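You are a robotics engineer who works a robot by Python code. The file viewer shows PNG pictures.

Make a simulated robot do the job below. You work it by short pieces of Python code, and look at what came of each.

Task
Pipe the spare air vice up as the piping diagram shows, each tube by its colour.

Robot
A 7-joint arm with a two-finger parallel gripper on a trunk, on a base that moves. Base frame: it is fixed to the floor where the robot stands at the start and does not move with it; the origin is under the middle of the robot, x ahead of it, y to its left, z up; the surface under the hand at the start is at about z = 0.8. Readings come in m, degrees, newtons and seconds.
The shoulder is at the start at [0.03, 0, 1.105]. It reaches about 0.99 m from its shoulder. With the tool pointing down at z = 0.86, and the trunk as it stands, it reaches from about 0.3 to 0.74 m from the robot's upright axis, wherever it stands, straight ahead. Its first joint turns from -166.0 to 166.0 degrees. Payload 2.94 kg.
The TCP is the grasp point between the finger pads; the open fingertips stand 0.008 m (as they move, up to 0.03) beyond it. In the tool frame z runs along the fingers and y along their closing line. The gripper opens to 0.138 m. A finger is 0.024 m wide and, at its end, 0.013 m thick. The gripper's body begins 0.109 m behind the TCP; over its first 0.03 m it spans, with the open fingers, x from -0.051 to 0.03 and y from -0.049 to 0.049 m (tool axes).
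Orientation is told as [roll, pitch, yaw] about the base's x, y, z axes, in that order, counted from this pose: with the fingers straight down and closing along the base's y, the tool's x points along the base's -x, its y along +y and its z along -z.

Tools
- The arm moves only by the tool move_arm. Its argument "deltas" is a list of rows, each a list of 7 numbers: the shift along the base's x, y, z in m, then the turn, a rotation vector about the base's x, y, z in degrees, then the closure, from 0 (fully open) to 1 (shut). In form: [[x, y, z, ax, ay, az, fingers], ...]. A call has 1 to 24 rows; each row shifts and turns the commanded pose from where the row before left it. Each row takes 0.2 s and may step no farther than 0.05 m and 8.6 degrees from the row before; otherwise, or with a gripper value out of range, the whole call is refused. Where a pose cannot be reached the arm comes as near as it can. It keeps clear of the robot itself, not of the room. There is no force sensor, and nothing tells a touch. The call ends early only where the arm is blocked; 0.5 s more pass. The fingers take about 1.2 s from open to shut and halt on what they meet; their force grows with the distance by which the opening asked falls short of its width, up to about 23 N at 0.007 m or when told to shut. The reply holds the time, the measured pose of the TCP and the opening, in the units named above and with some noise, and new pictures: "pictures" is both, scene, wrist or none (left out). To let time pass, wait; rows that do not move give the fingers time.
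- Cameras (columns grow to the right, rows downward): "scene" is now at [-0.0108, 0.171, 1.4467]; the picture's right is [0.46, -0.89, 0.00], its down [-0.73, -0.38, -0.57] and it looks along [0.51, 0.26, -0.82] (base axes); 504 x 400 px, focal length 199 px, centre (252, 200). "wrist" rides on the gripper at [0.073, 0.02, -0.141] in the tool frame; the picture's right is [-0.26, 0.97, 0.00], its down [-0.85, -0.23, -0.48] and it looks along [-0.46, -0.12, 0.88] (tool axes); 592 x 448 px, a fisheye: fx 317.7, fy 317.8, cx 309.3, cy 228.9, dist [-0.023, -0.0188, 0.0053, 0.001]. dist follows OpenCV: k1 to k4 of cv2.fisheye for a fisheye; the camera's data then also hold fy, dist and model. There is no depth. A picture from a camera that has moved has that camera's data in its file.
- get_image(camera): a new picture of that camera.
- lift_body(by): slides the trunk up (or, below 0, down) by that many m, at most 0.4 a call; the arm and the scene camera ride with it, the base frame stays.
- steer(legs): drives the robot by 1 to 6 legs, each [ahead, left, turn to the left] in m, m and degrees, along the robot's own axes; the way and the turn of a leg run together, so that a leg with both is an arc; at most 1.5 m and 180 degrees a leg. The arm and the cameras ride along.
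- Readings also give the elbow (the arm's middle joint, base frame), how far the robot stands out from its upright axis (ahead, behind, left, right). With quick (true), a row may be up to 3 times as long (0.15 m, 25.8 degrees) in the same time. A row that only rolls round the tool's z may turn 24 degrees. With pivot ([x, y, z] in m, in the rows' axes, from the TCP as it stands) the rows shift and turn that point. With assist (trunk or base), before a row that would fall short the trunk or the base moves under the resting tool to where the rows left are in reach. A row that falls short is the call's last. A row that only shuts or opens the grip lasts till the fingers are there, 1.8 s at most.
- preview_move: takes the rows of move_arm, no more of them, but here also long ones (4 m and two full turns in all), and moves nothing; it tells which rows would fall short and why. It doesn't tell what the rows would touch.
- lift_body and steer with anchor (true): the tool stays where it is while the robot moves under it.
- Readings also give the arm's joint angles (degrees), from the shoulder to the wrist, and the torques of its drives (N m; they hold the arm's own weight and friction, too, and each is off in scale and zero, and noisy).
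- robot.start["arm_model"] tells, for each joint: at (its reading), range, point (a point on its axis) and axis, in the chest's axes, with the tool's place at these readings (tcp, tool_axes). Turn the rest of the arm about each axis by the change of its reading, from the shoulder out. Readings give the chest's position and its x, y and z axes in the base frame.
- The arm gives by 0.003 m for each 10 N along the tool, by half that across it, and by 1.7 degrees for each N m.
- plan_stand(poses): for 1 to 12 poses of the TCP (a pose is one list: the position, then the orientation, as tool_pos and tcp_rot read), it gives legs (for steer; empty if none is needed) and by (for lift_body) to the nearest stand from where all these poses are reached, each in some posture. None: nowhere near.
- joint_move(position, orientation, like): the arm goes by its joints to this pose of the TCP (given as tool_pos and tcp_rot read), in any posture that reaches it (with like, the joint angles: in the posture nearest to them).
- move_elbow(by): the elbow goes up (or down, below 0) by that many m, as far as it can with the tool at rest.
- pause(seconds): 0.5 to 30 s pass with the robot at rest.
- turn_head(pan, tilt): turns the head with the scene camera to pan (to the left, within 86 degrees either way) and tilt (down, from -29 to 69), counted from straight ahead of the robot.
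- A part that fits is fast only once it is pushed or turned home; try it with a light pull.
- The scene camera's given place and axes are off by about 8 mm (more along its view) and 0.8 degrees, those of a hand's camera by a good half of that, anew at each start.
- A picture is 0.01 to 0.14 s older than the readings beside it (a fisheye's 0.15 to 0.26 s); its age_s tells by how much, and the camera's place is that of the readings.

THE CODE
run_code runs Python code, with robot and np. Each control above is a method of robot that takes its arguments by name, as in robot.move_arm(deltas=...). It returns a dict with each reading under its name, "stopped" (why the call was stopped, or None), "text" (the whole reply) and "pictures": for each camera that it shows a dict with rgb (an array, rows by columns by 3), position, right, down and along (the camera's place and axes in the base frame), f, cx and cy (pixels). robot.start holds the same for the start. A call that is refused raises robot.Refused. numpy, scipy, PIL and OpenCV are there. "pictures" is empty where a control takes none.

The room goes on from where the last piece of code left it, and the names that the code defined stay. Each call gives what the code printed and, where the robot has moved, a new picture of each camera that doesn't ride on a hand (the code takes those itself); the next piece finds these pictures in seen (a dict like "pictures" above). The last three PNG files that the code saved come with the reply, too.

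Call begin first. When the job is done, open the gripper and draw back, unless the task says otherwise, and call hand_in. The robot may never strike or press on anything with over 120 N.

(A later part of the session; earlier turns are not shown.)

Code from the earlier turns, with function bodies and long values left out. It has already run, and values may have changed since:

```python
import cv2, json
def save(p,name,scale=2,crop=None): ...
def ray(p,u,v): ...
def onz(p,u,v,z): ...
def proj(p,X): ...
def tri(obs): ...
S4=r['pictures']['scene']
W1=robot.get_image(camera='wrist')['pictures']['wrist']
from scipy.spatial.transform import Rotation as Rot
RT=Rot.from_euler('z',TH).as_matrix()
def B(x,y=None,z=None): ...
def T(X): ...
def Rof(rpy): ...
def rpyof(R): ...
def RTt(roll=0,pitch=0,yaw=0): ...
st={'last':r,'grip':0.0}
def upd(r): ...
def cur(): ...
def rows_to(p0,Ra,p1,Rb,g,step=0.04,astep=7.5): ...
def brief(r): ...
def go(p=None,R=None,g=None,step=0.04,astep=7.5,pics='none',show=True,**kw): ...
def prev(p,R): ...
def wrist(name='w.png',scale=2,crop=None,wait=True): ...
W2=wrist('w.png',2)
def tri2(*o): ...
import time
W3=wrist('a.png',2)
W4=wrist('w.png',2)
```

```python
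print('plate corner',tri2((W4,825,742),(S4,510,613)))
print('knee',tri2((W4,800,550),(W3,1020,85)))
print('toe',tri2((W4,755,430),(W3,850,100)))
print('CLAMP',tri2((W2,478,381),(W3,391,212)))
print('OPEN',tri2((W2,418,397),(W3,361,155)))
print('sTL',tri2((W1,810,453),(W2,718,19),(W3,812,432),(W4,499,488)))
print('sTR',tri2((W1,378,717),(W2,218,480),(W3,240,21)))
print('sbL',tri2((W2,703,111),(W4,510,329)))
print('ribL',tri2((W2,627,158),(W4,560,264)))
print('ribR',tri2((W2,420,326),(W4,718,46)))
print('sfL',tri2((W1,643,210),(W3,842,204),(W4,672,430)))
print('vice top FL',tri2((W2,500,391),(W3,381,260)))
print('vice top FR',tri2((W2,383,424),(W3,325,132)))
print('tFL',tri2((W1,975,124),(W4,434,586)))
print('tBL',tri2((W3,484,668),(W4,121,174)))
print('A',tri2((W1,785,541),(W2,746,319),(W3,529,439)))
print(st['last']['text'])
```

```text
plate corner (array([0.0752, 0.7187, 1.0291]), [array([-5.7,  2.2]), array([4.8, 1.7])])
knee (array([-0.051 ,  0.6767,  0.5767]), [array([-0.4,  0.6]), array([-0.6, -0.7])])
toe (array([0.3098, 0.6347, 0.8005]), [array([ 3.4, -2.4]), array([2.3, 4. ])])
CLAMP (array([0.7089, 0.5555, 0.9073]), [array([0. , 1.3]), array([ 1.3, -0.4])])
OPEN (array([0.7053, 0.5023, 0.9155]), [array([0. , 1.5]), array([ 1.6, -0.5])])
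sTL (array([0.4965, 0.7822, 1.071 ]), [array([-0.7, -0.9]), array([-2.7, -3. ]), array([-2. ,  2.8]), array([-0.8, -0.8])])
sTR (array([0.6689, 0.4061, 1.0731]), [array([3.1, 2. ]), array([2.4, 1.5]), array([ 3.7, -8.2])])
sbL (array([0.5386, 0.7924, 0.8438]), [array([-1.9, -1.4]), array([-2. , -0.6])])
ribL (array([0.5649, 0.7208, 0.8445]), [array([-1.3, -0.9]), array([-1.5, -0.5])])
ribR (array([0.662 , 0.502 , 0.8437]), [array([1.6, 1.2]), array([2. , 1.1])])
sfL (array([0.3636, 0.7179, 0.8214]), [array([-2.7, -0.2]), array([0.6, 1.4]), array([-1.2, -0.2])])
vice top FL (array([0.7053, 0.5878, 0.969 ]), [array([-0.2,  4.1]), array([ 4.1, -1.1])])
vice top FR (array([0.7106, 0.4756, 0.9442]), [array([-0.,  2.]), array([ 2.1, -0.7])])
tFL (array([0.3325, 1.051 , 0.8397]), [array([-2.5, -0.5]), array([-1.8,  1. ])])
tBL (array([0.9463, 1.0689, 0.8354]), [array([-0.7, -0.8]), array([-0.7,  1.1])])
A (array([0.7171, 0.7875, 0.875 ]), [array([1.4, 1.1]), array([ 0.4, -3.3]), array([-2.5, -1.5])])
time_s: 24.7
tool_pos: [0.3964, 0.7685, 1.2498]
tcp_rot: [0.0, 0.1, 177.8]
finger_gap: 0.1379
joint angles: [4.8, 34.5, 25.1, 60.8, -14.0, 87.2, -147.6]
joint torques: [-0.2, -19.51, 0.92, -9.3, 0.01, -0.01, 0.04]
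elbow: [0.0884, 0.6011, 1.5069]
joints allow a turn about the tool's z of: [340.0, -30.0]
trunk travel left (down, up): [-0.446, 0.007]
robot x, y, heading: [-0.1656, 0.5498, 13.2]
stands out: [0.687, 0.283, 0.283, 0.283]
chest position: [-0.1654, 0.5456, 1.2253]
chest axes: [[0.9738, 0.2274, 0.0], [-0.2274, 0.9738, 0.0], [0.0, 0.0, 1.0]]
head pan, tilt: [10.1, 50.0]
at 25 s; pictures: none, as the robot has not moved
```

```python
go(B(0.50,0.66,1.25),RTt(0,0,80))
go(B(0.50,0.66,1.25),RTt(0,0,0))
r=upd(robot.steer(legs=[[0.055,0.10,0]]));print(r['text'])
print(T([*r['robot x, y, heading'][:2],0]))
DB=[]
def shot(name=None,scale=2,crop=None):
    time.sleep(0.4)
    p=robot.get_image(camera='wrist')
    w=p['pictures']['wrist']
    if name: save(w,name,scale,crop)
    w['tool']=cur(); w['base']=st['last']['robot x, y, heading']
    DB.append(w); print('shot',len(DB)-1)
    return w
go(B(0.66,0.80,1.16),RTt(0,0,0))
shot('w.png')
print({k:v for k,v in DB[-1].items() if k!='rgb'})
```

```text
T pos [0.5016 0.6585 1.251 ] rpyT [-0.1  0.1 79.9] gap 0.1379 stop None J [-2.3, 22.5, 11.0, 77.4, -4.4, 80.6, -66.5]
T pos [0.4988 0.6608 1.2498] rpyT [ 0.2  0.1 -0.2] gap 0.1379 stop None J [-11.3, 21.8, -1.6, 78.2, 0.8, 80.0, 10.0]
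time_s: 32.0
tool_pos: [0.365, 0.8654, 1.2491]
tcp_rot: [0.3, 0.1, 13.1]
finger_gap: 0.1379
joint angles: [-11.2, 21.7, -1.6, 78.2, 0.8, 80.0, 9.7]
joint torques: [-0.44, -17.01, -1.12, -9.85, 0.1, 0.04, 0.02]
elbow: [0.0416, 0.7266, 1.5484]
trunk travel left (down, up): [-0.447, 0.007]
robot x, y, heading: [-0.1355, 0.6529, 12.9]
stands out: [0.589, 0.283, 0.283, 0.283]
chest position: [-0.1367, 0.6525, 1.2268]
chest axes: [[0.9738, 0.2274, 0.0], [-0.2274, 0.9738, -0.0001], [0.0, 0.0001, 1.0]]
head pan, tilt: [10.1, 50.0]
[0.0148 0.6666 0.    ]
T pos [0.6592 0.799  1.1608] rpyT [ 0.2  0.2 -0. ] gap 0.1379 stop None J [-12.3, 45.4, -1.0, 53.9, 1.0, 80.9, 11.5]
shot 0
{'position': array([0.3894, 0.928 , 1.3023]), 'right': array([0.0365, 0.9993, 0.0016]), 'down': array([ 0.881 , -0.0329,  0.4719]), 'along': array([ 0.4716, -0.0159, -0.8817]), 'f': 317.7, 'cx': 309.3, 'cy': 228.9, 'fy': 317.8, 'dist': array([-0.023 , -0.0188,  0.0053,  0.001 ]), 'model': 'fisheye', 'age_s': 0.208, 'tool': (array([0.4626, 0.9268, 1.1608]), array([[-0.9744, -0.2249, -0.0042],
       [-0.2249,  0.9744,  0.0026],
       [ 0.0035,  0.0035, -1.    ]])), 'base': [-0.1354, 0.6533, 12.9]}
at 33 s; pictures: scene, w.png
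```

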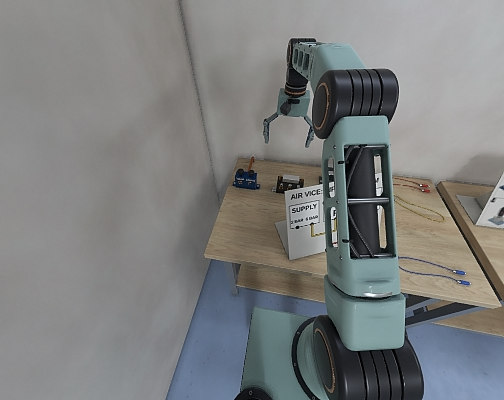

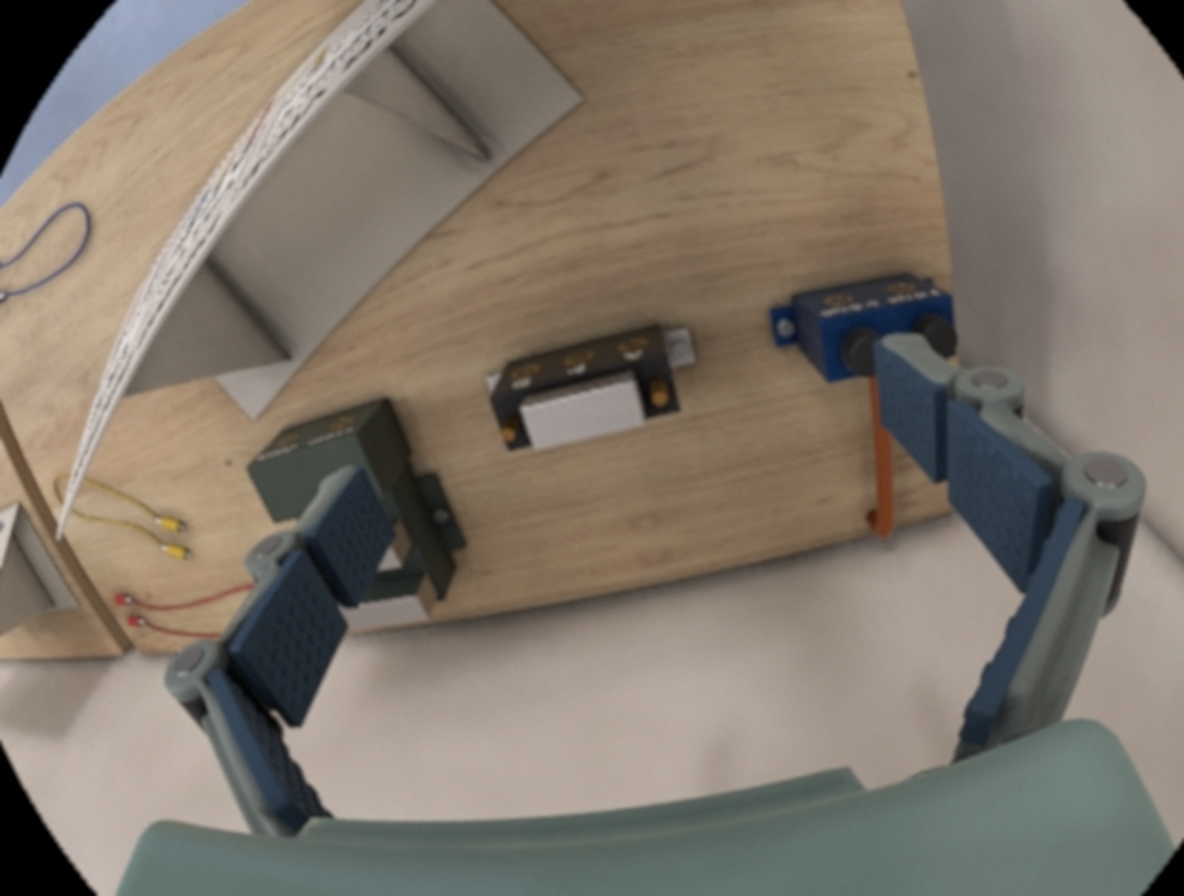

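```python
go(B(0.66,0.90,1.16),RTt(0,0,0)); shot()
go(B(0.66,0.92,1.02),RTt(0,0,0)); shot()
go(B(0.65,0.92,0.95),RTt(0,0,0)); shot('a.png')
go(B(0.66,0.90,0.97),RTt(0,0,-35)); shot('b.png')
go(B(0.67,0.88,0.98),RTt(0,0,-75)); shot('c.png')
```

```text
T pos [0.6631 0.8981 1.1603] rpyT [-0.4 -0.1 -0.1] gap 0.1379 stop None J [-20.8, 53.6, -0.8, 39.0, 0.2, 87.5, 20.5]
shot 1
T pos [0.6594 0.9205 1.0211] rpyT [ 0.1 -0.3 -0. ] gap 0.1379 stop None J [-22.4, 58.8, -0.4, 51.9, 0.5, 69.1, 22.1]
shot 2
T pos [0.6483 0.9233 0.9494] rpyT [0.1 0.1 0.1] gap 0.1379 stop None J [-22.8, 62.6, -0.3, 56.7, 0.5, 60.9, 22.5]
shot 3
T pos [0.6608 0.8985 0.9679] rpyT [ -0.1  -0.1 -35.3] gap 0.1379 stop None J [-23.9, 61.5, -7.4, 55.8, 7.1, 63.1, 52.5]
shot 4
T pos [0.6688 0.8801 0.9802] rpyT [  0.   -0.1 -74.7] gap 0.1379 stop None J [-25.3, 61.5, -14.9, 54.9, 14.4, 65.2, 86.7]
shot 5
at 39 s; pictures: scene, a.png, b.png, c.png
```

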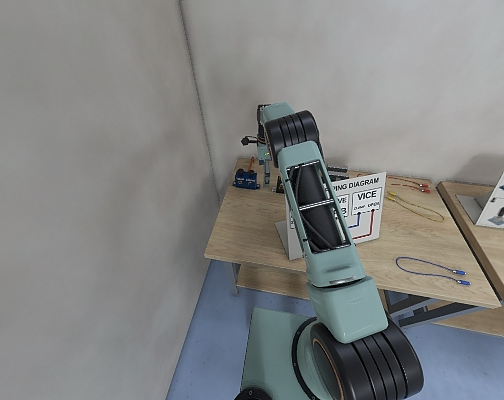

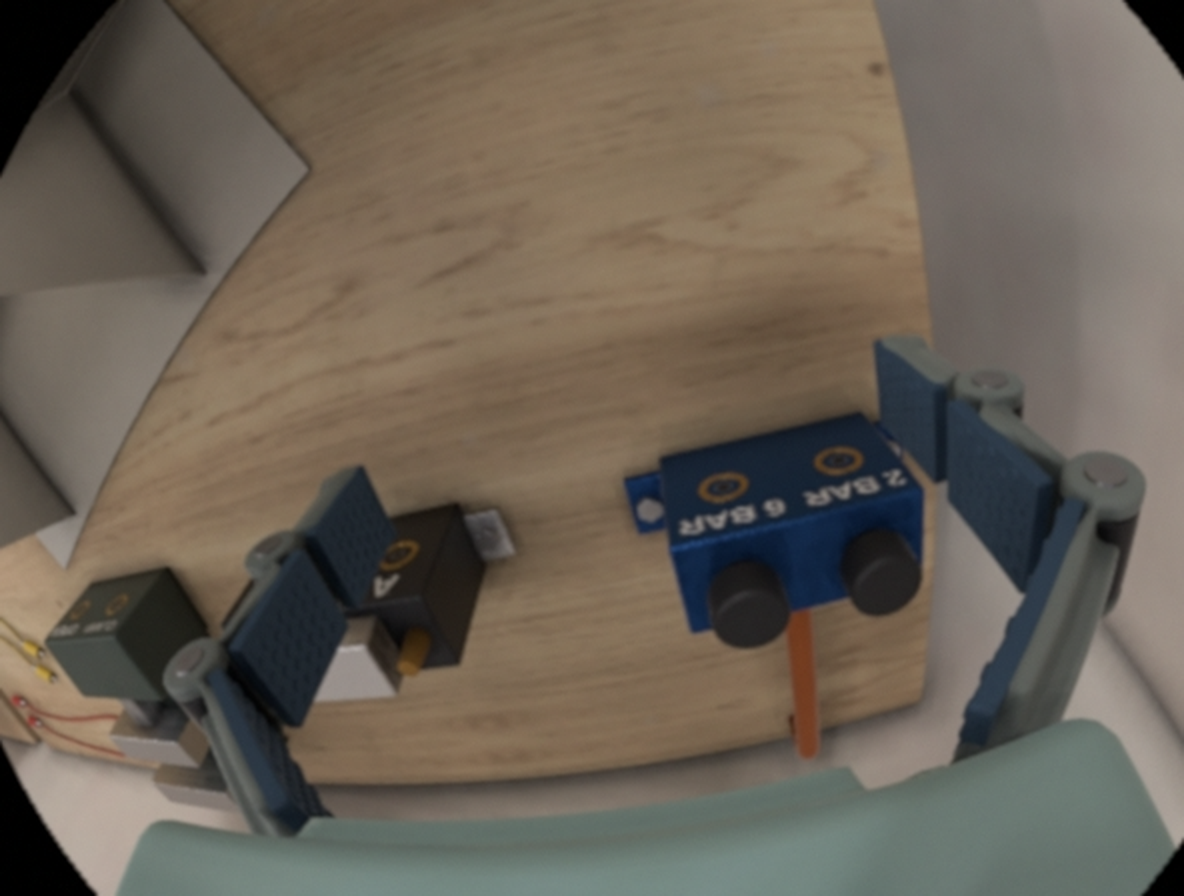

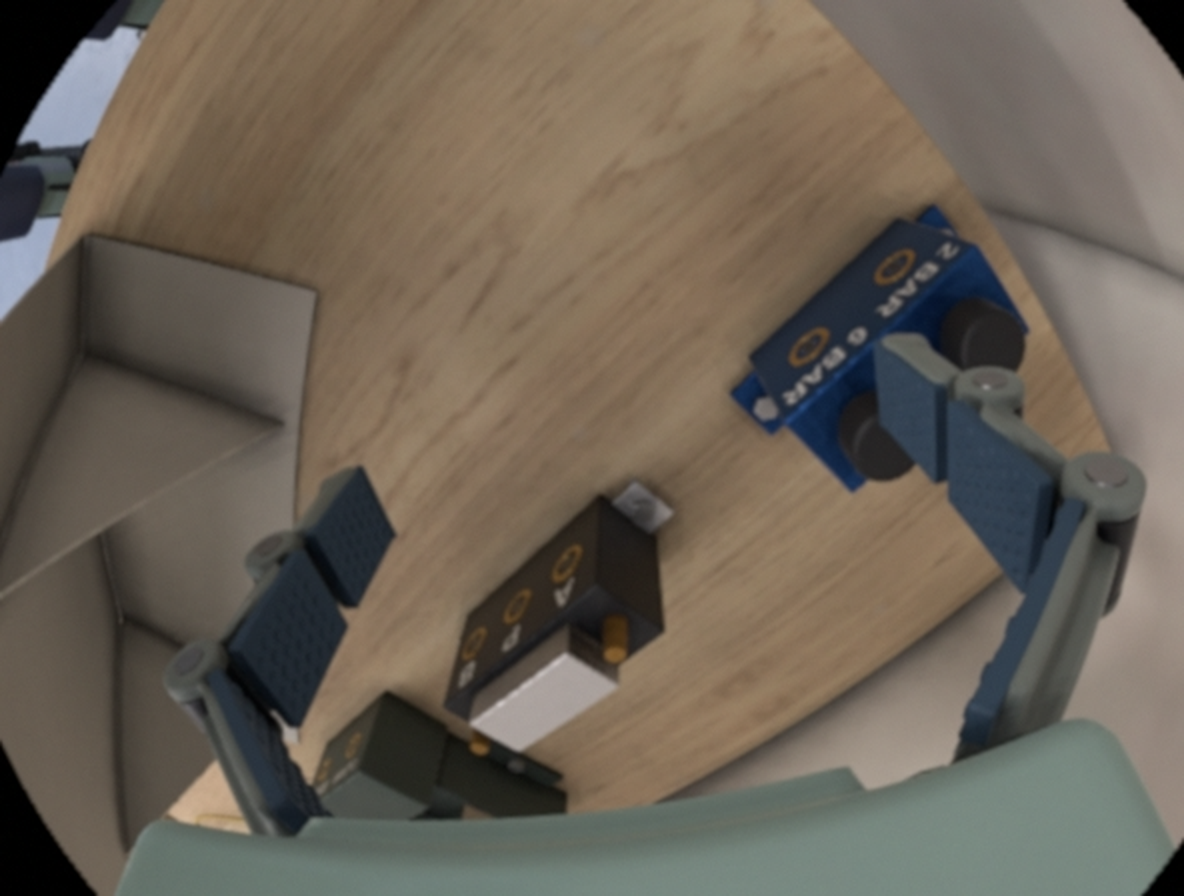

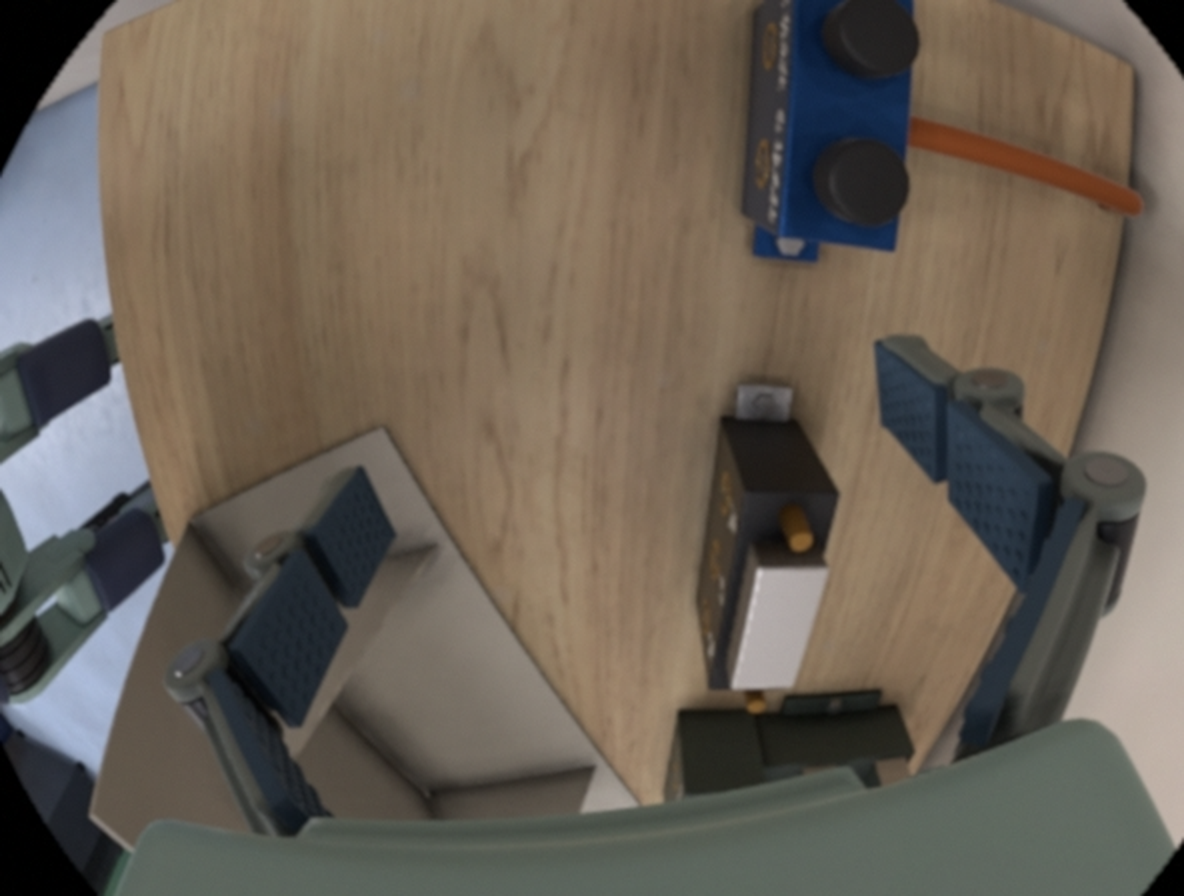

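```python
for i in range(4):
    r=upd(robot.pause(seconds=0.5));brief(r)
def settle(s=0.5):
    return upd(robot.pause(seconds=s))
def view(p,R,name=None):
    go(p,R,show=False); r=settle(0.6); brief(r); return shot(name)
view(B(0.67,0.90,1.0),RTt(0,0,-115))
view(B(0.66,0.90,1.05),RTt(0,0,-145),'a.png')
view(B(0.66,0.92,1.0),RTt(0,0,-55))
view(B(0.66,0.92,1.0),RTt(0,0,30))
view(B(0.66,0.92,1.0),RTt(0,0,70))
view(B(0.66,0.92,1.02),RTt(0,0,110),'b.png')
view(B(0.66,0.92,1.02),RTt(0,0,20))
view(B(0.66,0.90,0.97),RTt(0,-20,-20),'c.png')
```

```text
T pos [0.6691 0.8799 0.9802] rpyT [ -0.1   0.1 -74.4] gap 0.1379 stop None J [-25.2, 61.5, -14.9, 54.9, 14.3, 65.2, 86.6]
T pos [0.6691 0.8799 0.9802] rpyT [ -0.1   0.1 -74.4] gap 0.1379 stop None J [-25.2, 61.5, -14.9, 54.9, 14.3, 65.2, 86.5]
T pos [0.669  0.88   0.9802] rpyT [ -0.1   0.1 -74.4] gap 0.1379 stop None J [-25.2, 61.5, -14.9, 54.9, 14.3, 65.2, 86.5]
T pos [0.6691 0.8799 0.9802] rpyT [ -0.1   0.1 -74.4] gap 0.1379 stop None J [-25.2, 61.5, -14.9, 54.9, 14.3, 65.2, 86.5]
T pos [0.6725 0.8986 1.0008] rpyT [   0.     0.1 -115.4] gap 0.1379 stop None J [-29.4, 62.6, -22.3, 50.9, 21.1, 69.7, 126.5]
shot 6
T pos [0.659  0.9006 1.0487] rpyT [   0.3    0.1 -144.9] gap 0.1379 stop None J [-33.2, 57.8, -28.4, 54.0, 24.6, 73.0, 154.6]
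shot 7
T pos [0.6597 0.9204 1.0008] rpyT [ -0.1  -0.5 -55.1] gap 0.1379 stop None J [-27.3, 60.7, -11.2, 52.3, 10.1, 67.8, 73.1]
shot 8
T pos [0.6596 0.9206 1.0004] rpyT [-0.2  0.4 30.1] gap 0.1379 stop None J [-20.3, 60.8, 4.8, 51.5, -4.7, 68.3, -5.5]
shot 9
T pos [0.6595 0.9211 0.9971] rpyT [ 0.3 -0.1 69.9] gap 0.1379 stop None J [-16.8, 61.1, 12.4, 52.0, -11.4, 68.0, -42.6]
shot 10
T pos [0.6593 0.9186 1.0219] rpyT [  0.   -0.2 109.9] gap 0.1379 stop None J [-13.5, 60.1, 19.7, 51.8, -17.9, 70.5, -80.0]
shot 11
T pos [0.6616 0.9212 1.0189] rpyT [ 0.1  0.1 19.9] gap 0.1379 stop None J [-20.8, 59.6, 3.2, 50.8, -2.9, 69.9, 3.6]
shot 12
T pos [0.659  0.8993 0.9696] rpyT [ -0.4 -19.6 -19.7] gap 0.1379 stop None J [-36.3, 52.4, -16.0, 78.7, -3.5, 37.0, 50.4]
shot 13
at 62 s; pictures: scene, a.png, b.png, c.png
```

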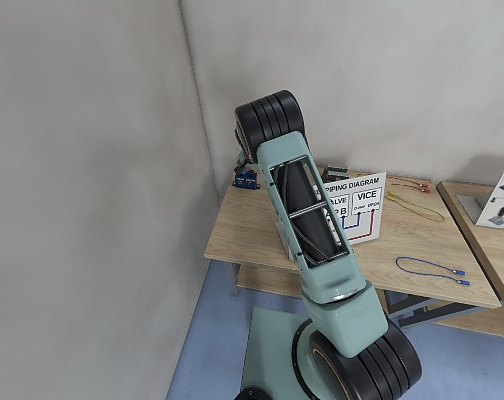

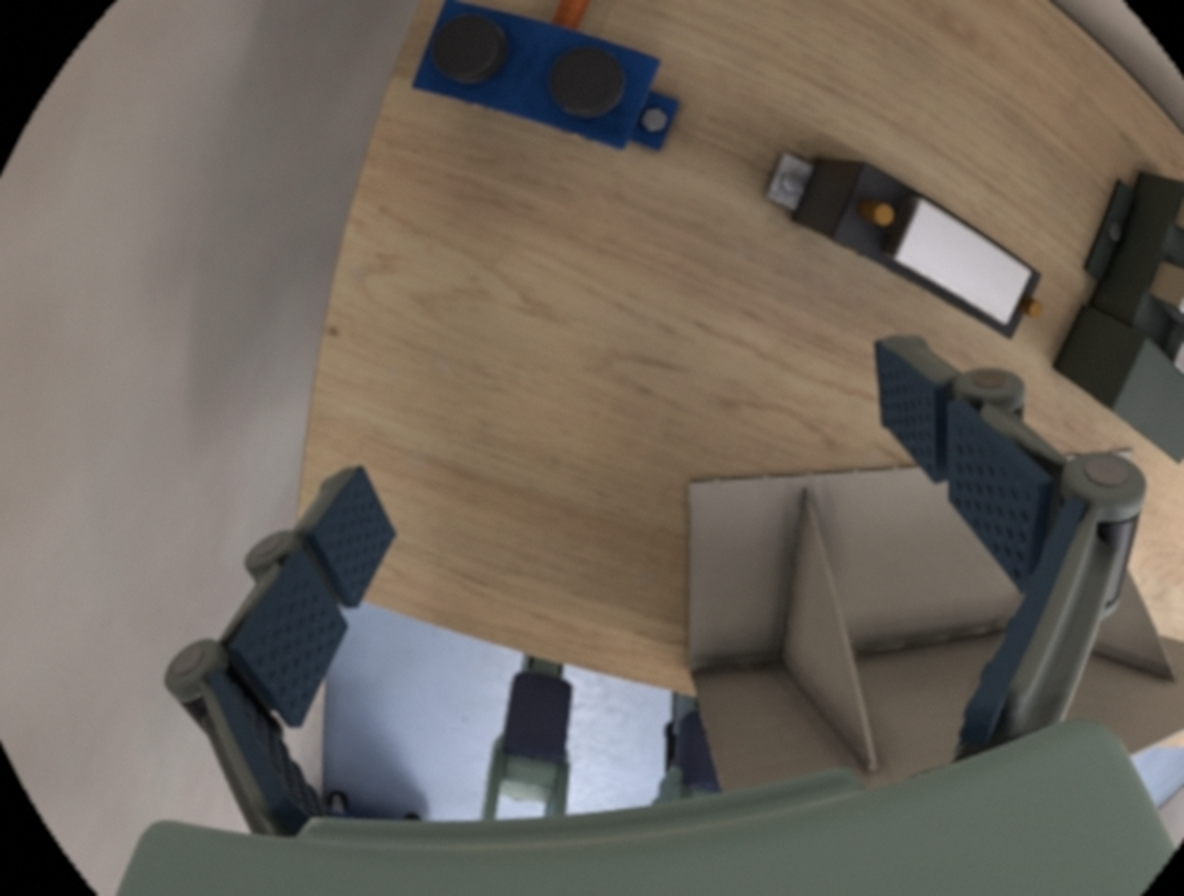

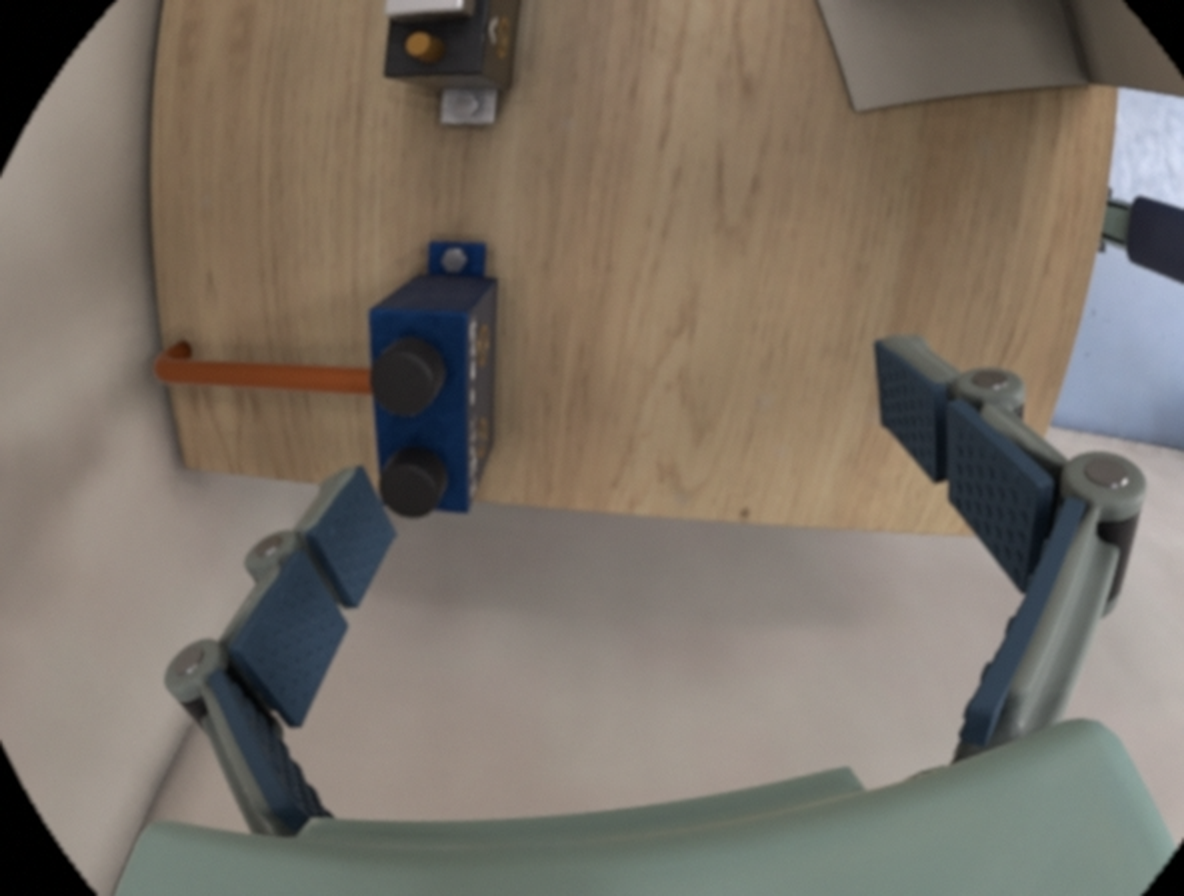

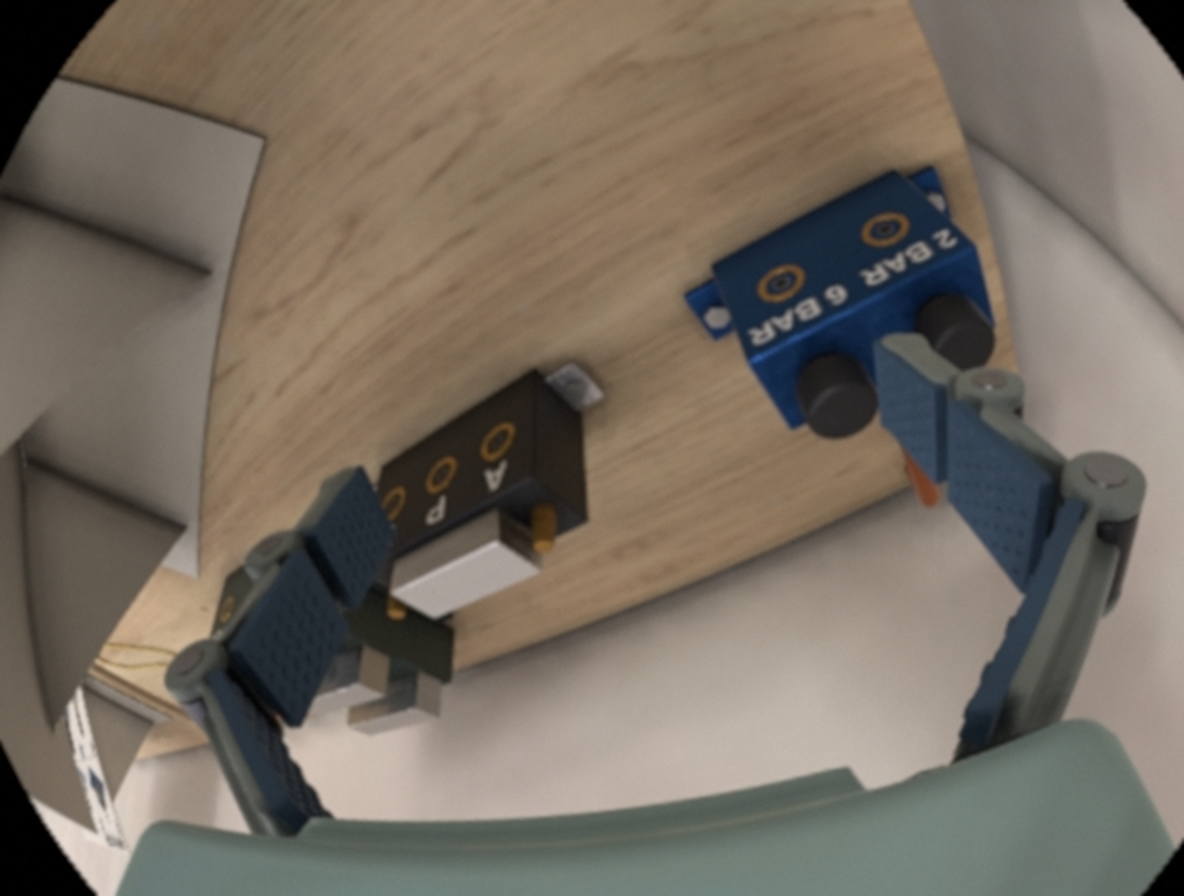

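```python
from scipy.optimize import least_squares
M={3:dict(sbL=(310,168),ribL=(205,272),knot=(877,69),sb=(650,510),p6=(723,487),p2=(838,460),A=(398,555),vb=(490,534),sbR=(67,568),ribR=(75,514),CL=(117,604),OP=(80,611)),
4:dict(sbL=(318,291),ribL=(283,424),sb=(765,408),p6=(808,346),p2=(894,266),A=(566,564),P=(516,606),Bp=(473,645),vb=(643,508),CL=(353,746),OP=(324,770)),
5:dict(sbL=(384,428),sb=(790,245),vb=(765,403),tBL=(1133,68),ribL=(438,546)),
7:dict(sbL=(689,481),sb=(654,119),vb=(790,183),knot=(332,331),ribL=(808,489)),
11:dict(sbL=(858,111),sb=(454,260),vb=(469,103),knot=(744,513),tBL=(184,467)),
13:dict(sbL=(266,138),ribL=(212,271),sb=(717,318),p6=(781,283),p2=(886,229),A=(497,441),P=(441,475),vb=(576,387),sbR=(196,576),ribR=(187,527)),
0:dict(sbL=(583,98),ribL=(491,158),ribR=(291,357),sbR=(255,420),knot=(912,75),sb=(785,328),vb=(680,347),p6=(838,301),p2=(901,289),A=(632,345),P=(578,359),Bp=(526,373),CL=(343,425),OP=(288,441))}
CAL=np.zeros(6)  # in camera axes: rotvec(rad), shift(m)
def fix(p,c=None):
    c=CAL if c is None else c
    Rc=np.array([p['right'],p['down'],p['along']]).T
    U,_,V=np.linalg.svd(Rc);Rc=U@V
    R2=Rc@Rot.from_rotvec(c[:3]).as_matrix()
    q=dict(p);q['position']=np.array(p['position'])+Rc@c[3:6];q['right'],q['down'],q['along']=R2.T
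    return q
names=sorted({n for m in M.values() for n in m})
def res(c,out=False):
    F={i:fix(DB[i],c) for i in M};e=[];X={}
    for n in names:
        o=[(F[i],M[i][n][0]/2-.5,M[i][n][1]/2-.5) for i in M if n in M[i]]
        x,_=tri(o);X[n]=T(x)
        for p,u,v in o:e+=list(proj(p,x)-[u,v])
    return X if out else np.array(e)
print(np.std(res(CAL)))
s=least_squares(res,np.zeros(6),x_scale=[.01]*3+[.004]*3,loss='soft_l1');print(np.degrees(s.x[:3]),s.x[3:],np.std(s.fun))
CAL=s.x
for k,v in res(CAL,True).items():print(k,v)
```

```text
2.7031948454085146
[ 0.0724  0.373  -2.2265] [ 0.0029 -0.0048  0.0031] 2.065778407295096
A [0.7271 0.7921 0.8458]
Bp [0.7244 0.7101 0.8545]
CL [0.7263 0.5481 0.8551]
OP [0.7261 0.4896 0.8571]
P [0.7263 0.7503 0.8484]
knot [0.5533 1.0681 0.7935]
p2 [0.7276 1.0086 0.8378]
p6 [0.7278 0.9535 0.8395]
ribL [0.5629 0.7167 0.8001]
ribR [0.6729 0.4924 0.8097]
sb [0.7534 0.9145 0.8054]
sbL [0.5356 0.7965 0.794 ]
sbR [0.7182 0.4213 0.8082]
tBL [0.9678 1.0702 0.8168]
vb [0.7521 0.8249 0.8017]
at 62 s; pictures: none, as the robot has not moved
```

```python
F={i:fix(DB[i],CAL) for i in M}
for n in names:
    ii=[i for i in M if n in M[i]]
    x,e=tri([(F[i],M[i][n][0]/2-.5,M[i][n][1]/2-.5) for i in ii]);print(n,{i:list(a) for i,a in zip(ii,np.array(e).tolist())})
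for i in range(len(DB)):
    w=DB[i];p,R=w['tool'];print(i,R.T@(w['position']-p),R.T@w['right'],R.T@w['along'],w['age_s'],w['base'])
```

```text
A {3: [-2.6, -0.1], 4: [3.9, -0.8], 13: [-0.9, 0.6], 0: [-0.0, -0.9]}
Bp {4: [3.2, 2.4], 0: [-1.1, -2.9]}
CL {3: [-3.5, -0.9], 4: [7.0, 2.8], 0: [-0.8, -4.4]}
OP {3: [-3.8, -1.7], 4: [7.3, 3.4], 0: [-0.5, -4.5]}
P {4: [4.0, 1.1], 13: [-2.0, 0.6], 0: [-0.5, -1.9]}
knot {3: [-0.9, -0.3], 7: [1.2, -0.0], 11: [-0.6, 0.3], 0: [1.0, -0.5]}
p2 {3: [-1.7, 1.8], 4: [-1.4, -6.1], 13: [-0.2, 1.8], 0: [0.1, 1.3]}
p6 {3: [-1.8, 1.2], 4: [0.1, -4.4], 13: [-0.3, 1.5], 0: [0.0, 0.7]}
ribL {3: [-1.1, -0.9], 4: [4.1, 3.9], 5: [1.9, 1.4], 7: [-3.2, 1.6], 13: [0.5, -1.2], 0: [-1.0, -1.8]}
ribR {3: [-1.4, 0.1], 13: [1.4, -0.5], 0: [-0.1, -0.3]}
sb {3: [-2.5, 0.6], 4: [2.1, -3.5], 5: [-0.8, -0.0], 7: [0.7, 0.8], 11: [-0.6, 0.9], 13: [-0.1, 0.7], 0: [-0.3, 0.7]}
sbL {3: [-0.6, -1.5], 4: [1.0, 3.9], 5: [1.8, 1.5], 7: [-0.8, 0.9], 11: [-1.2, 2.2], 13: [0.5, -2.2], 0: [-0.7, -1.1]}
sbR {3: [-1.9, 0.5], 13: [2.5, -0.6], 0: [-0.5, -1.1]}
tBL {5: [1.8, 0.2], 11: [1.3, -0.7]}
vb {3: [-2.3, 0.3], 4: [3.7, -1.9], 5: [-0.3, 1.1], 7: [0.5, 0.6], 11: [-0.4, 2.8], 13: [-0.9, 0.1], 0: [-1.3, 0.0]}
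0 [ 0.0715  0.0181 -0.1412] [-0.2604  0.9655  0.0009] [-0.459  -0.1247  0.8797] 0.208 [-0.1354, 0.6533, 12.9]
1 [ 0.0723  0.0197 -0.1402] [-0.2606  0.9654  0.0006] [-0.4591 -0.1244  0.8797] 0.189 [-0.1354, 0.6532, 12.9]
2 [ 0.0722  0.0201 -0.1407] [-0.2606  0.9654 -0.0011] [-0.4574 -0.1226  0.8808] 0.203 [-0.1354, 0.6533, 12.9]
3 [ 0.0715  0.0185 -0.1399] [-0.2632  0.9648 -0.0014] [-0.4589 -0.124   0.8798] 0.202 [-0.1354, 0.6533, 12.9]
4 [ 0.0727  0.0193 -0.1423] [-0.2606  0.9654 -0.001 ] [-0.4602 -0.1233  0.8792] 0.199 [-0.1354, 0.6533, 12.9]
5 [ 0.0721  0.0198 -0.1412] [-0.2636  0.9645  0.0004] [-0.4579 -0.1254  0.8801] 0.212 [-0.1354, 0.6533, 12.9]
6 [ 0.072   0.0183 -0.1416] [-0.2619  0.9651 -0.0015] [-0.4611 -0.1237  0.8787] 0.203 [-0.1354, 0.6533, 12.9]
7 [ 0.0711  0.019  -0.1414] [-0.2628  0.9649 -0.0005] [-0.4599 -0.1248  0.8792] 0.216 [-0.1354, 0.6533, 12.9]
8 [ 0.0726  0.0191 -0.1407] [-0.2626  0.9649 -0.0003] [-0.4581 -0.1244  0.8801] 0.209 [-0.1354, 0.6533, 12.9]
9 [ 0.0731  0.0208 -0.1416] [-0.2638  0.9646 -0.0003] [-0.4592 -0.1253  0.8795] 0.202 [-0.1354, 0.6533, 12.9]
10 [ 0.0738  0.0193 -0.1422] [-0.2614  0.9653 -0.0009] [-0.4601 -0.1238  0.8793] 0.197 [-0.1354, 0.6533, 12.9]
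11 [ 0.0732  0.0206 -0.1407] [-0.2621  0.9651  0.    ] [-0.4587 -0.1246  0.8799] 0.192 [-0.1354, 0.6533, 12.9]
12 [ 0.0739  0.0186 -0.1408] [-0.2608  0.9654  0.0029] [-0.4578 -0.1264  0.8801] 0.202 [-0.1354, 0.6533, 12.9]
13 [ 0.072   0.0195 -0.1417] [-0.2636  0.9646  0.0022] [-0.4596 -0.1275  0.879 ] 0.214 [-0.1354, 0.6533, 12.9]
at 62 s; pictures: none, as the robot has not moved
```

```python
def projv(p,X):
    X=np.asarray(X,float)-np.array(p['position'])
    a=X@np.array(p['right']);b=X@np.array(p['down']);c=X@np.array(p['along'])
    if p.get('dist') is not None:
        r=np.hypot(a,b)+1e-12; t=np.arctan2(r,c); k=p['dist']
        td=t*(1+k[0]*t**2+k[1]*t**4+k[2]*t**6+k[3]*t**8)
        return np.stack([p['cx']+p['f']*td*a/r,p['cy']+p['fy']*td*b/r],-1)
    return np.stack([p['cx']+p['f']*a/c,p['cy']+p['f']*b/c],-1)
def rect(p,xr,yr,z,res=0.001,interp=cv2.INTER_CUBIC):
    # top view in T frame: rows = -x (far side up), cols = -y
    xs=np.arange(xr[1],xr[0],-res);ys=np.arange(yr[1],yr[0],-res)
    Y,X=np.meshgrid(ys,xs);P=np.stack([X,Y,np.full_like(X,z)],-1)@RT.T
    uv=projv(p,P).astype(np.float32)
    return cv2.remap(np.asarray(p['rgb']),uv[...,0],uv[...,1],interp),uv
GM=np.full((448,592),255,np.uint8)
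for poly in [[(0,400),(60,405),(430,378),(478,370),(545,352),(592,400),(592,448),(0,448)],[(185,228),(204,266),(180,312),(155,366),(172,410),(115,420),(76,335),(120,270),(150,250)],[(432,165),(462,162),(480,180),(515,182),(530,222),(578,228),(570,300),(535,370),(472,385),(503,298),(462,246),(436,205)]]:
    cv2.fillPoly(GM,[np.array(poly,np.int32)],0)
yy,xx=np.mgrid[:448,:592];GM[np.hypot(xx-309,yy-229)>315]=0;GM[:3]=0;GM[:,:3]=0;GM[:,-3:]=0
del M[4];del M[5]
names=[n for n in names if sum(n in m for m in M.values())>1]
s=least_squares(res,np.zeros(6),x_scale=[.01]*3+[.004]*3,loss='soft_l1');print(np.degrees(s.x[:3]),s.x[3:],np.std(s.fun))
CAL=s.x
for k,v in res(CAL,True).items():print(k,v)
ims=[]
for i in range(6,14):
    im,uv=rect(fix(DB[i]),(0.36,0.98),(0.6,1.08),0.8,0.0015);ims.append(im)
save(np.vstack([np.hstack(ims[:4]),np.hstack(ims[4:])]),'a.png',1.2)
```

```text
[ 1.314  -0.0252 -0.791 ] [0.0018 0.0048 0.0058] 0.6238882853861657
A [0.7282 0.7894 0.8435]
CL [0.7291 0.5376 0.8419]
OP [0.7288 0.4763 0.8424]
P [0.7282 0.7473 0.8445]
knot [0.5595 1.0687 0.7989]
p2 [0.7293 1.0049 0.8429]
p6 [0.7293 0.9506 0.8428]
ribL [0.5624 0.7195 0.8031]
ribR [0.6653 0.4898 0.8036]
sb [0.7527 0.9125 0.8095]
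sbL [0.5369 0.8006 0.8026]
sbR [0.7094 0.4159 0.799 ]
vb [0.7501 0.8237 0.8044]
at 62 s; pictures: a.png
```

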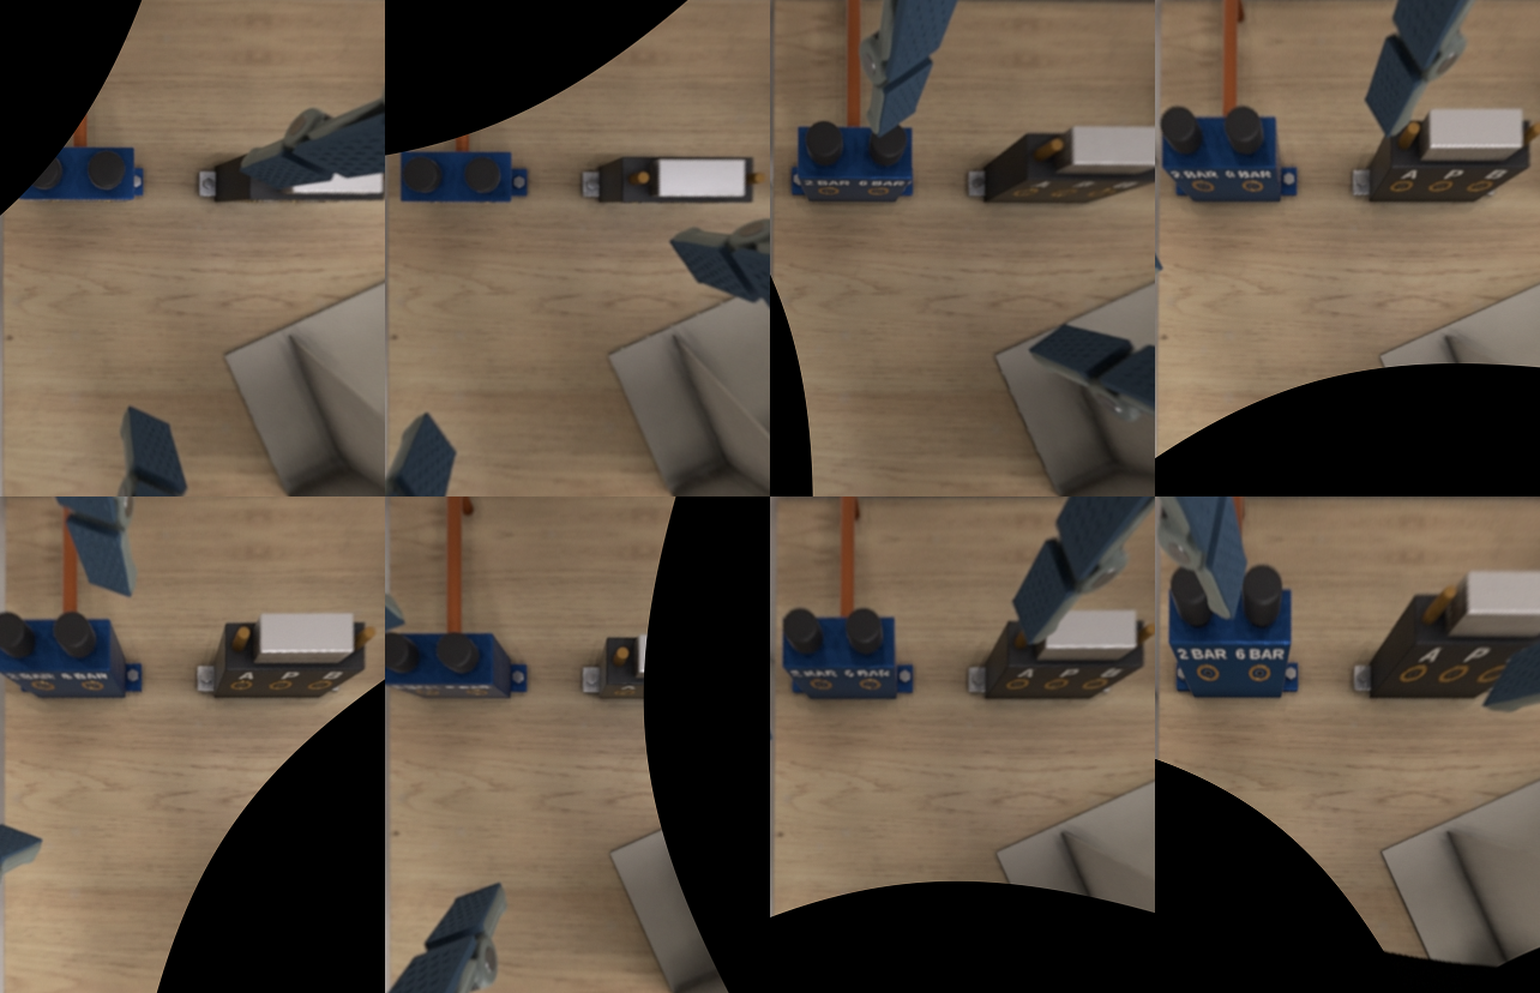

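```python
def hand_pts(gap):
    P=[]
    for s_ in (-1,1):
        for z in np.arange(0.005,-0.05,-0.01): P.append([0,s_*(gap/2+0.0065),z+(0.138-gap)*0.12,0.014])
        a=np.array([0,s_*(gap/2+0.018),-0.055+(0.138-gap)*0.15]);b=np.array([0,s_*0.04,-0.109])
        for t in np.linspace(0,1,7): P.append([*(a+(b-a)*t),0.016])
    for x in np.linspace(-0.041,0.028,5):
        for y in np.linspace(-0.048,0.048,6):
            for z in np.linspace(-0.119,-0.18,5): P.append([x,y,z,0.012])
    for z in np.arange(-0.19,-0.29,-0.015): P.append([0,0,z,0.047])
    P.append([0.078,0.021,-0.15,0.025]);P.append([0.06,0.016,-0.17,0.018])
    return np.array(P)
H=hand_pts(0.1379);p=np.array([0.2062,0.7636,1.2552]);R=Rof([-0.1,0.1,13.2])
im=cv2.resize(np.asarray(S4['rgb']),None,fx=6,fy=6,interpolation=cv2.INTER_CUBIC)
for h in H:
    X=p+R@h[:3];uv=(proj(S4,X)+.5)*6;d=(X-S4['position'])@S4['along']
    cv2.circle(im,(int(uv[0]),int(uv[1])),int(h[3]/d*199*6),(255,0,0),1)
save(im,'a.png',1,(1400,50,2100,1050))
```

```text
at 62 s; pictures: a.png
```

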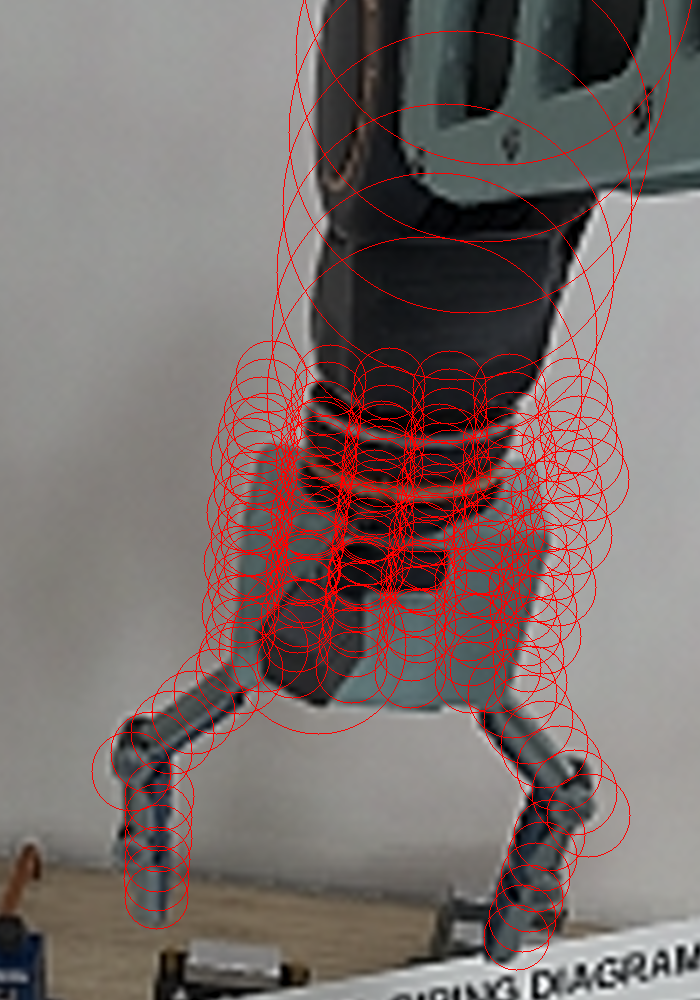

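```python
def t2(*o):
    X,e=tri([(fix(DB[p] if isinstance(p,int) else p),u/2-.5,v/2-.5) for p,u,v in o]); return T(X),np.array(e).tolist()
print('ribL apex',t2((7,873,768),(0,347,92)))
print('ribR apex',t2((7,1171,678),(0,127,395)))
print('sTL',t2((W1,810,453),(W2,718,19),(W3,812,432),(W4,499,488)))
print('sTR',t2((W1,378,717),(W2,218,480),(W3,240,21),(0,59,540)))
print('sfL',t2((W1,643,210),(7,693,668),(11,1088,83)))
print('vice tFL',t2((3,114,640),(0,357,432),(W2,500,391)))
print('vice tFR',t2((3,46,645),(0,248,466),(W2,383,424)))
print('valve top',t2((7,889,256),(13,437,618),(0,519,403)),t2((7,916,196),(13,543,568),(0,644,425)))
print('knob',t2((7,585,81),(11,409,381),(3,748,609)))
print('vice jaw',t2((W2,457,577),(W3,194,254)),t2((W2,550,560),(W3,245,341)))
```

```text
ribL apex (array([0.5183, 0.7054, 1.0121]), [[2.0, -0.5], [1.2, -2.0]])
ribR apex (array([0.6148, 0.4921, 1.0117]), [[1.2, -0.3], [0.4, -1.6]])
sTL (array([0.4944, 0.7826, 1.0621]), [[-2.0, -1.4], [-2.2, -2.1], [-1.7, 3.4], [-1.0, -0.3]])
sTR (array([0.6753, 0.4027, 1.0623]), [[0.8, 3.8], [3.5, 2.4], [5.6, -7.1], [0.6, -1.5]])
sfL (array([0.3605, 0.7205, 0.7959]), [[-1.0, 0.6], [-1.0, 1.6], [-1.7, 0.3]])
vice tFL (array([0.7278, 0.5681, 0.8794]), [[-1.1, -2.6], [-1.1, 0.2], [1.7, 1.7]])
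vice tFR (array([0.7294, 0.4468, 0.8769]), [[-0.9, -2.1], [-0.7, 0.1], [1.3, 1.7]])
valve top (array([0.7303, 0.7513, 0.92  ]), [[37.6, 22.4], [-1.4, -13.0], [28.8, -3.5]]) (array([0.7671, 0.7882, 0.9015]), [[1.5, -1.0], [-0.3, 0.1], [0.5, -1.3]])
knob (array([0.7501, 0.9499, 0.9026]), [[-0.5, 1.1], [-0.8, -1.3], [1.5, 0.2]])
vice jaw (array([0.8538, 0.4938, 0.9641]), [[-0.3, 2.4], [2.4, -0.7]]) (array([0.8548, 0.5799, 0.959 ]), [[-0.1, 1.1], [1.0, -0.4]])
at 62 s; pictures: none, as the robot has not moved
```

```python
from scipy.spatial import cKDTree
def quad(a,b,c,d=None,res=0.005):
    a,b,c=map(np.array,(a,b,c));n=int(np.linalg.norm(b-a)/res)+2;m=int(np.linalg.norm(c-a)/res)+2
    s_,t=np.meshgrid(np.linspace(0,1,n),np.linspace(0,1,m));s_=s_.ravel();t=t.ravel()
    if d=='tri': k=s_+t<=1;s_=s_[k];t=t[k]
    return a+s_[:,None]*(b-a)+t[:,None]*(c-a)
def box(x0,x1,y0,y1,z0,z1):
    return np.vstack([quad((x0,y0,z1),(x1,y0,z1),(x0,y1,z1)),quad((x0,y0,z0),(x0,y1,z0),(x0,y0,z1)),quad((x1,y0,z0),(x1,y1,z0),(x1,y0,z1)),quad((x0,y0,z0),(x1,y0,z0),(x0,y0,z1)),quad((x0,y1,z0),(x1,y1,z0),(x0,y1,z1))])
sfL=np.array([0.364,0.722,0.80]);sbL=np.array([0.537,0.8005,0.803]);sbR=np.array([0.7094,0.416,0.803]);sTL=np.array([0.498,0.784,1.068]);sv=sbR-sbL
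OB={'board':quad(sfL,sfL+sv,sTL),'foot':quad(sfL+[0,0,.003],sfL+sv+[0,0,.003],sbL),
'ribL':quad((0.398,0.645,0.8),(0.5624,0.7195,0.803),(0.51,0.70,1.015),'tri'),
'ribR':quad((0.50,0.415,0.8),(0.6653,0.49,0.803),(0.613,0.475,1.015),'tri'),
'vice':np.vstack([box(0.729,0.79,0.446,0.569,0.8,0.882),box(0.79,0.95,0.45,0.57,0.8,0.93)]),
'valve':np.vstack([box(0.729,0.77,0.68,0.815,0.8,0.878),box(0.735,0.77,0.68,0.815,0.878,0.905)]),
'supply':np.vstack([box(0.729,0.772,0.92,1.035,0.8,0.878),box(0.735,0.768,0.93,1.025,0.878,0.905)]),
'wall':quad((1.0,-0.3,0.8),(1.0,1.3,0.8),(1.0,-0.3,1.7),res=0.02)}
KD={k:cKDTree(v) for k,v in OB.items()}
def hand_pts(gap):
    P=[];ext=0.022*(1-(gap/0.138)**2)
    for s_ in (-1,1):
        for z in np.arange(0.002,-0.05,-0.008):
            for x in(-0.0055,0.0055): P.append([x,s_*(gap/2+0.0065),z+ext,0.0068])
        a=np.array([0,s_*(gap/2+0.012),-0.055+ext]);b=np.array([0,s_*0.036,-0.109])
        for t in np.linspace(0,1,7): P.append([*(a+(b-a)*t),0.015])
    for x in np.linspace(-0.041,0.02,5):
        for y in np.linspace(-0.04,0.04,6):
            for z in np.linspace(-0.119,-0.155,4): P.append([x,y,z,0.011])
    for z in np.arange(-0.18,-0.23,-0.015): P.append([0,0,z,0.038])
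    for z in np.arange(-0.23,-0.29,-0.015): P.append([0,0,z,0.047])
    P.append([0.078,0.021,-0.15,0.023]);P.append([0.055,0.015,-0.17,0.015])
    return np.array(P)
def clear(p,R,gap=None):
    gap=st['last']['finger_gap'] if gap is None else gap
    H=hand_pts(gap);X=(p+H[:,:3]@R.T)@RT
    d={k:float(np.min(t.query(X)[0]-H[:,3])) for k,t in KD.items()}
    d['table']=float(np.min(X[:,2]-0.8-H[:,3]))
    return d
def pathclear(p,R,gap=None,p0=None,Ra=None):
    if p0 is None: p0,Ra=cur()
    rv=Rot.from_matrix(R@Ra.T).as_rotvec();best={}
    for t in np.linspace(0,1,21):
        for k,v in clear(p0+(p-p0)*t,Rot.from_rotvec(rv*t).as_matrix()@Ra,gap).items(): best[k]=min(best.get(k,9),v)
    return {k:round(v,3) for k,v in sorted(best.items(),key=lambda a:a[1])[:3]}
def sgo(p,R=None,minc=0.012,ignore=(),**kw):
    R=cur()[1] if R is None else R
    c=pathclear(p,R)
    bad={k:v for k,v in c.items() if v<minc and k not in ignore}
    if bad: raise Exception(f'too close {c}')
    return go(p,R,**kw)
def view(p,R,name=None,**kw):
    print(pathclear(p,R));sgo(p,R,show=False,**kw); r=settle(0.6); brief(r); return shot(name)
print(clear(*cur()))
view(B(0.66,0.92,0.92),RTt(0,-10,10))
view(B(0.66,0.90,0.97),RTt(-25,0,0))
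view(B(0.66,0.92,1.0),RTt(20,-10,0))
view(B(0.62,0.93,1.0),RTt(0,15,0))
view(B(0.66,0.84,0.93),RTt(-10,0,-15),'a.png')
```

```text
{'board': 0.11806774240343919, 'foot': 0.18270710958121603, 'ribL': 0.14968284630427603, 'ribR': 0.3397162539189806, 'vice': 0.2797185287184975, 'valve': 0.10978206209455844, 'supply': 0.07142361183097057, 'wall': 0.303253861214098, 'table': 0.15854470671670287}
{'valve': 0.059, 'supply': 0.067, 'table': 0.11}
T pos [0.6605 0.9192 0.9213] rpyT [ -0.1 -10.1   9.8] gap 0.1379 stop None J [-22.3, 58.9, 1.3, 70.1, -5.3, 41.3, 16.9]
shot 14
{'valve': 0.059, 'supply': 0.069, 'table': 0.111}
T pos [0.6603 0.9014 0.9691] rpyT [-24.8  -0.1   0.3] gap 0.1379 stop None J [-31.7, 77.8, -10.4, 27.0, -11.7, 87.6, 29.9]
shot 15
{'supply': 0.069, 'valve': 0.094, 'board': 0.113}
T pos [0.6583 0.9188 1.0009] rpyT [ 19.9 -10.   -0.2] gap 0.1379 stop None J [-7.1, 49.7, 13.6, 78.3, 10.2, 38.7, 6.1]
shot 16
{'valve': 0.095, 'board': 0.112, 'supply': 0.12}
T pos [0.6206 0.9312 1.0002] rpyT [ 0.2 15.  -0. ] gap 0.1379 stop None J [-20.8, 70.6, 4.1, 33.5, 2.0, 89.7, 22.6]
shot 17
{'supply': 0.048, 'valve': 0.089, 'table': 0.108}
T pos [0.6595 0.8397 0.9286] rpyT [-10.2   0.2 -14.9] gap 0.1379 stop None J [-21.3, 66.7, -5.5, 52.8, -3.5, 66.5, 35.5]
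shot 18
at 72 s; pictures: scene, a.png
```

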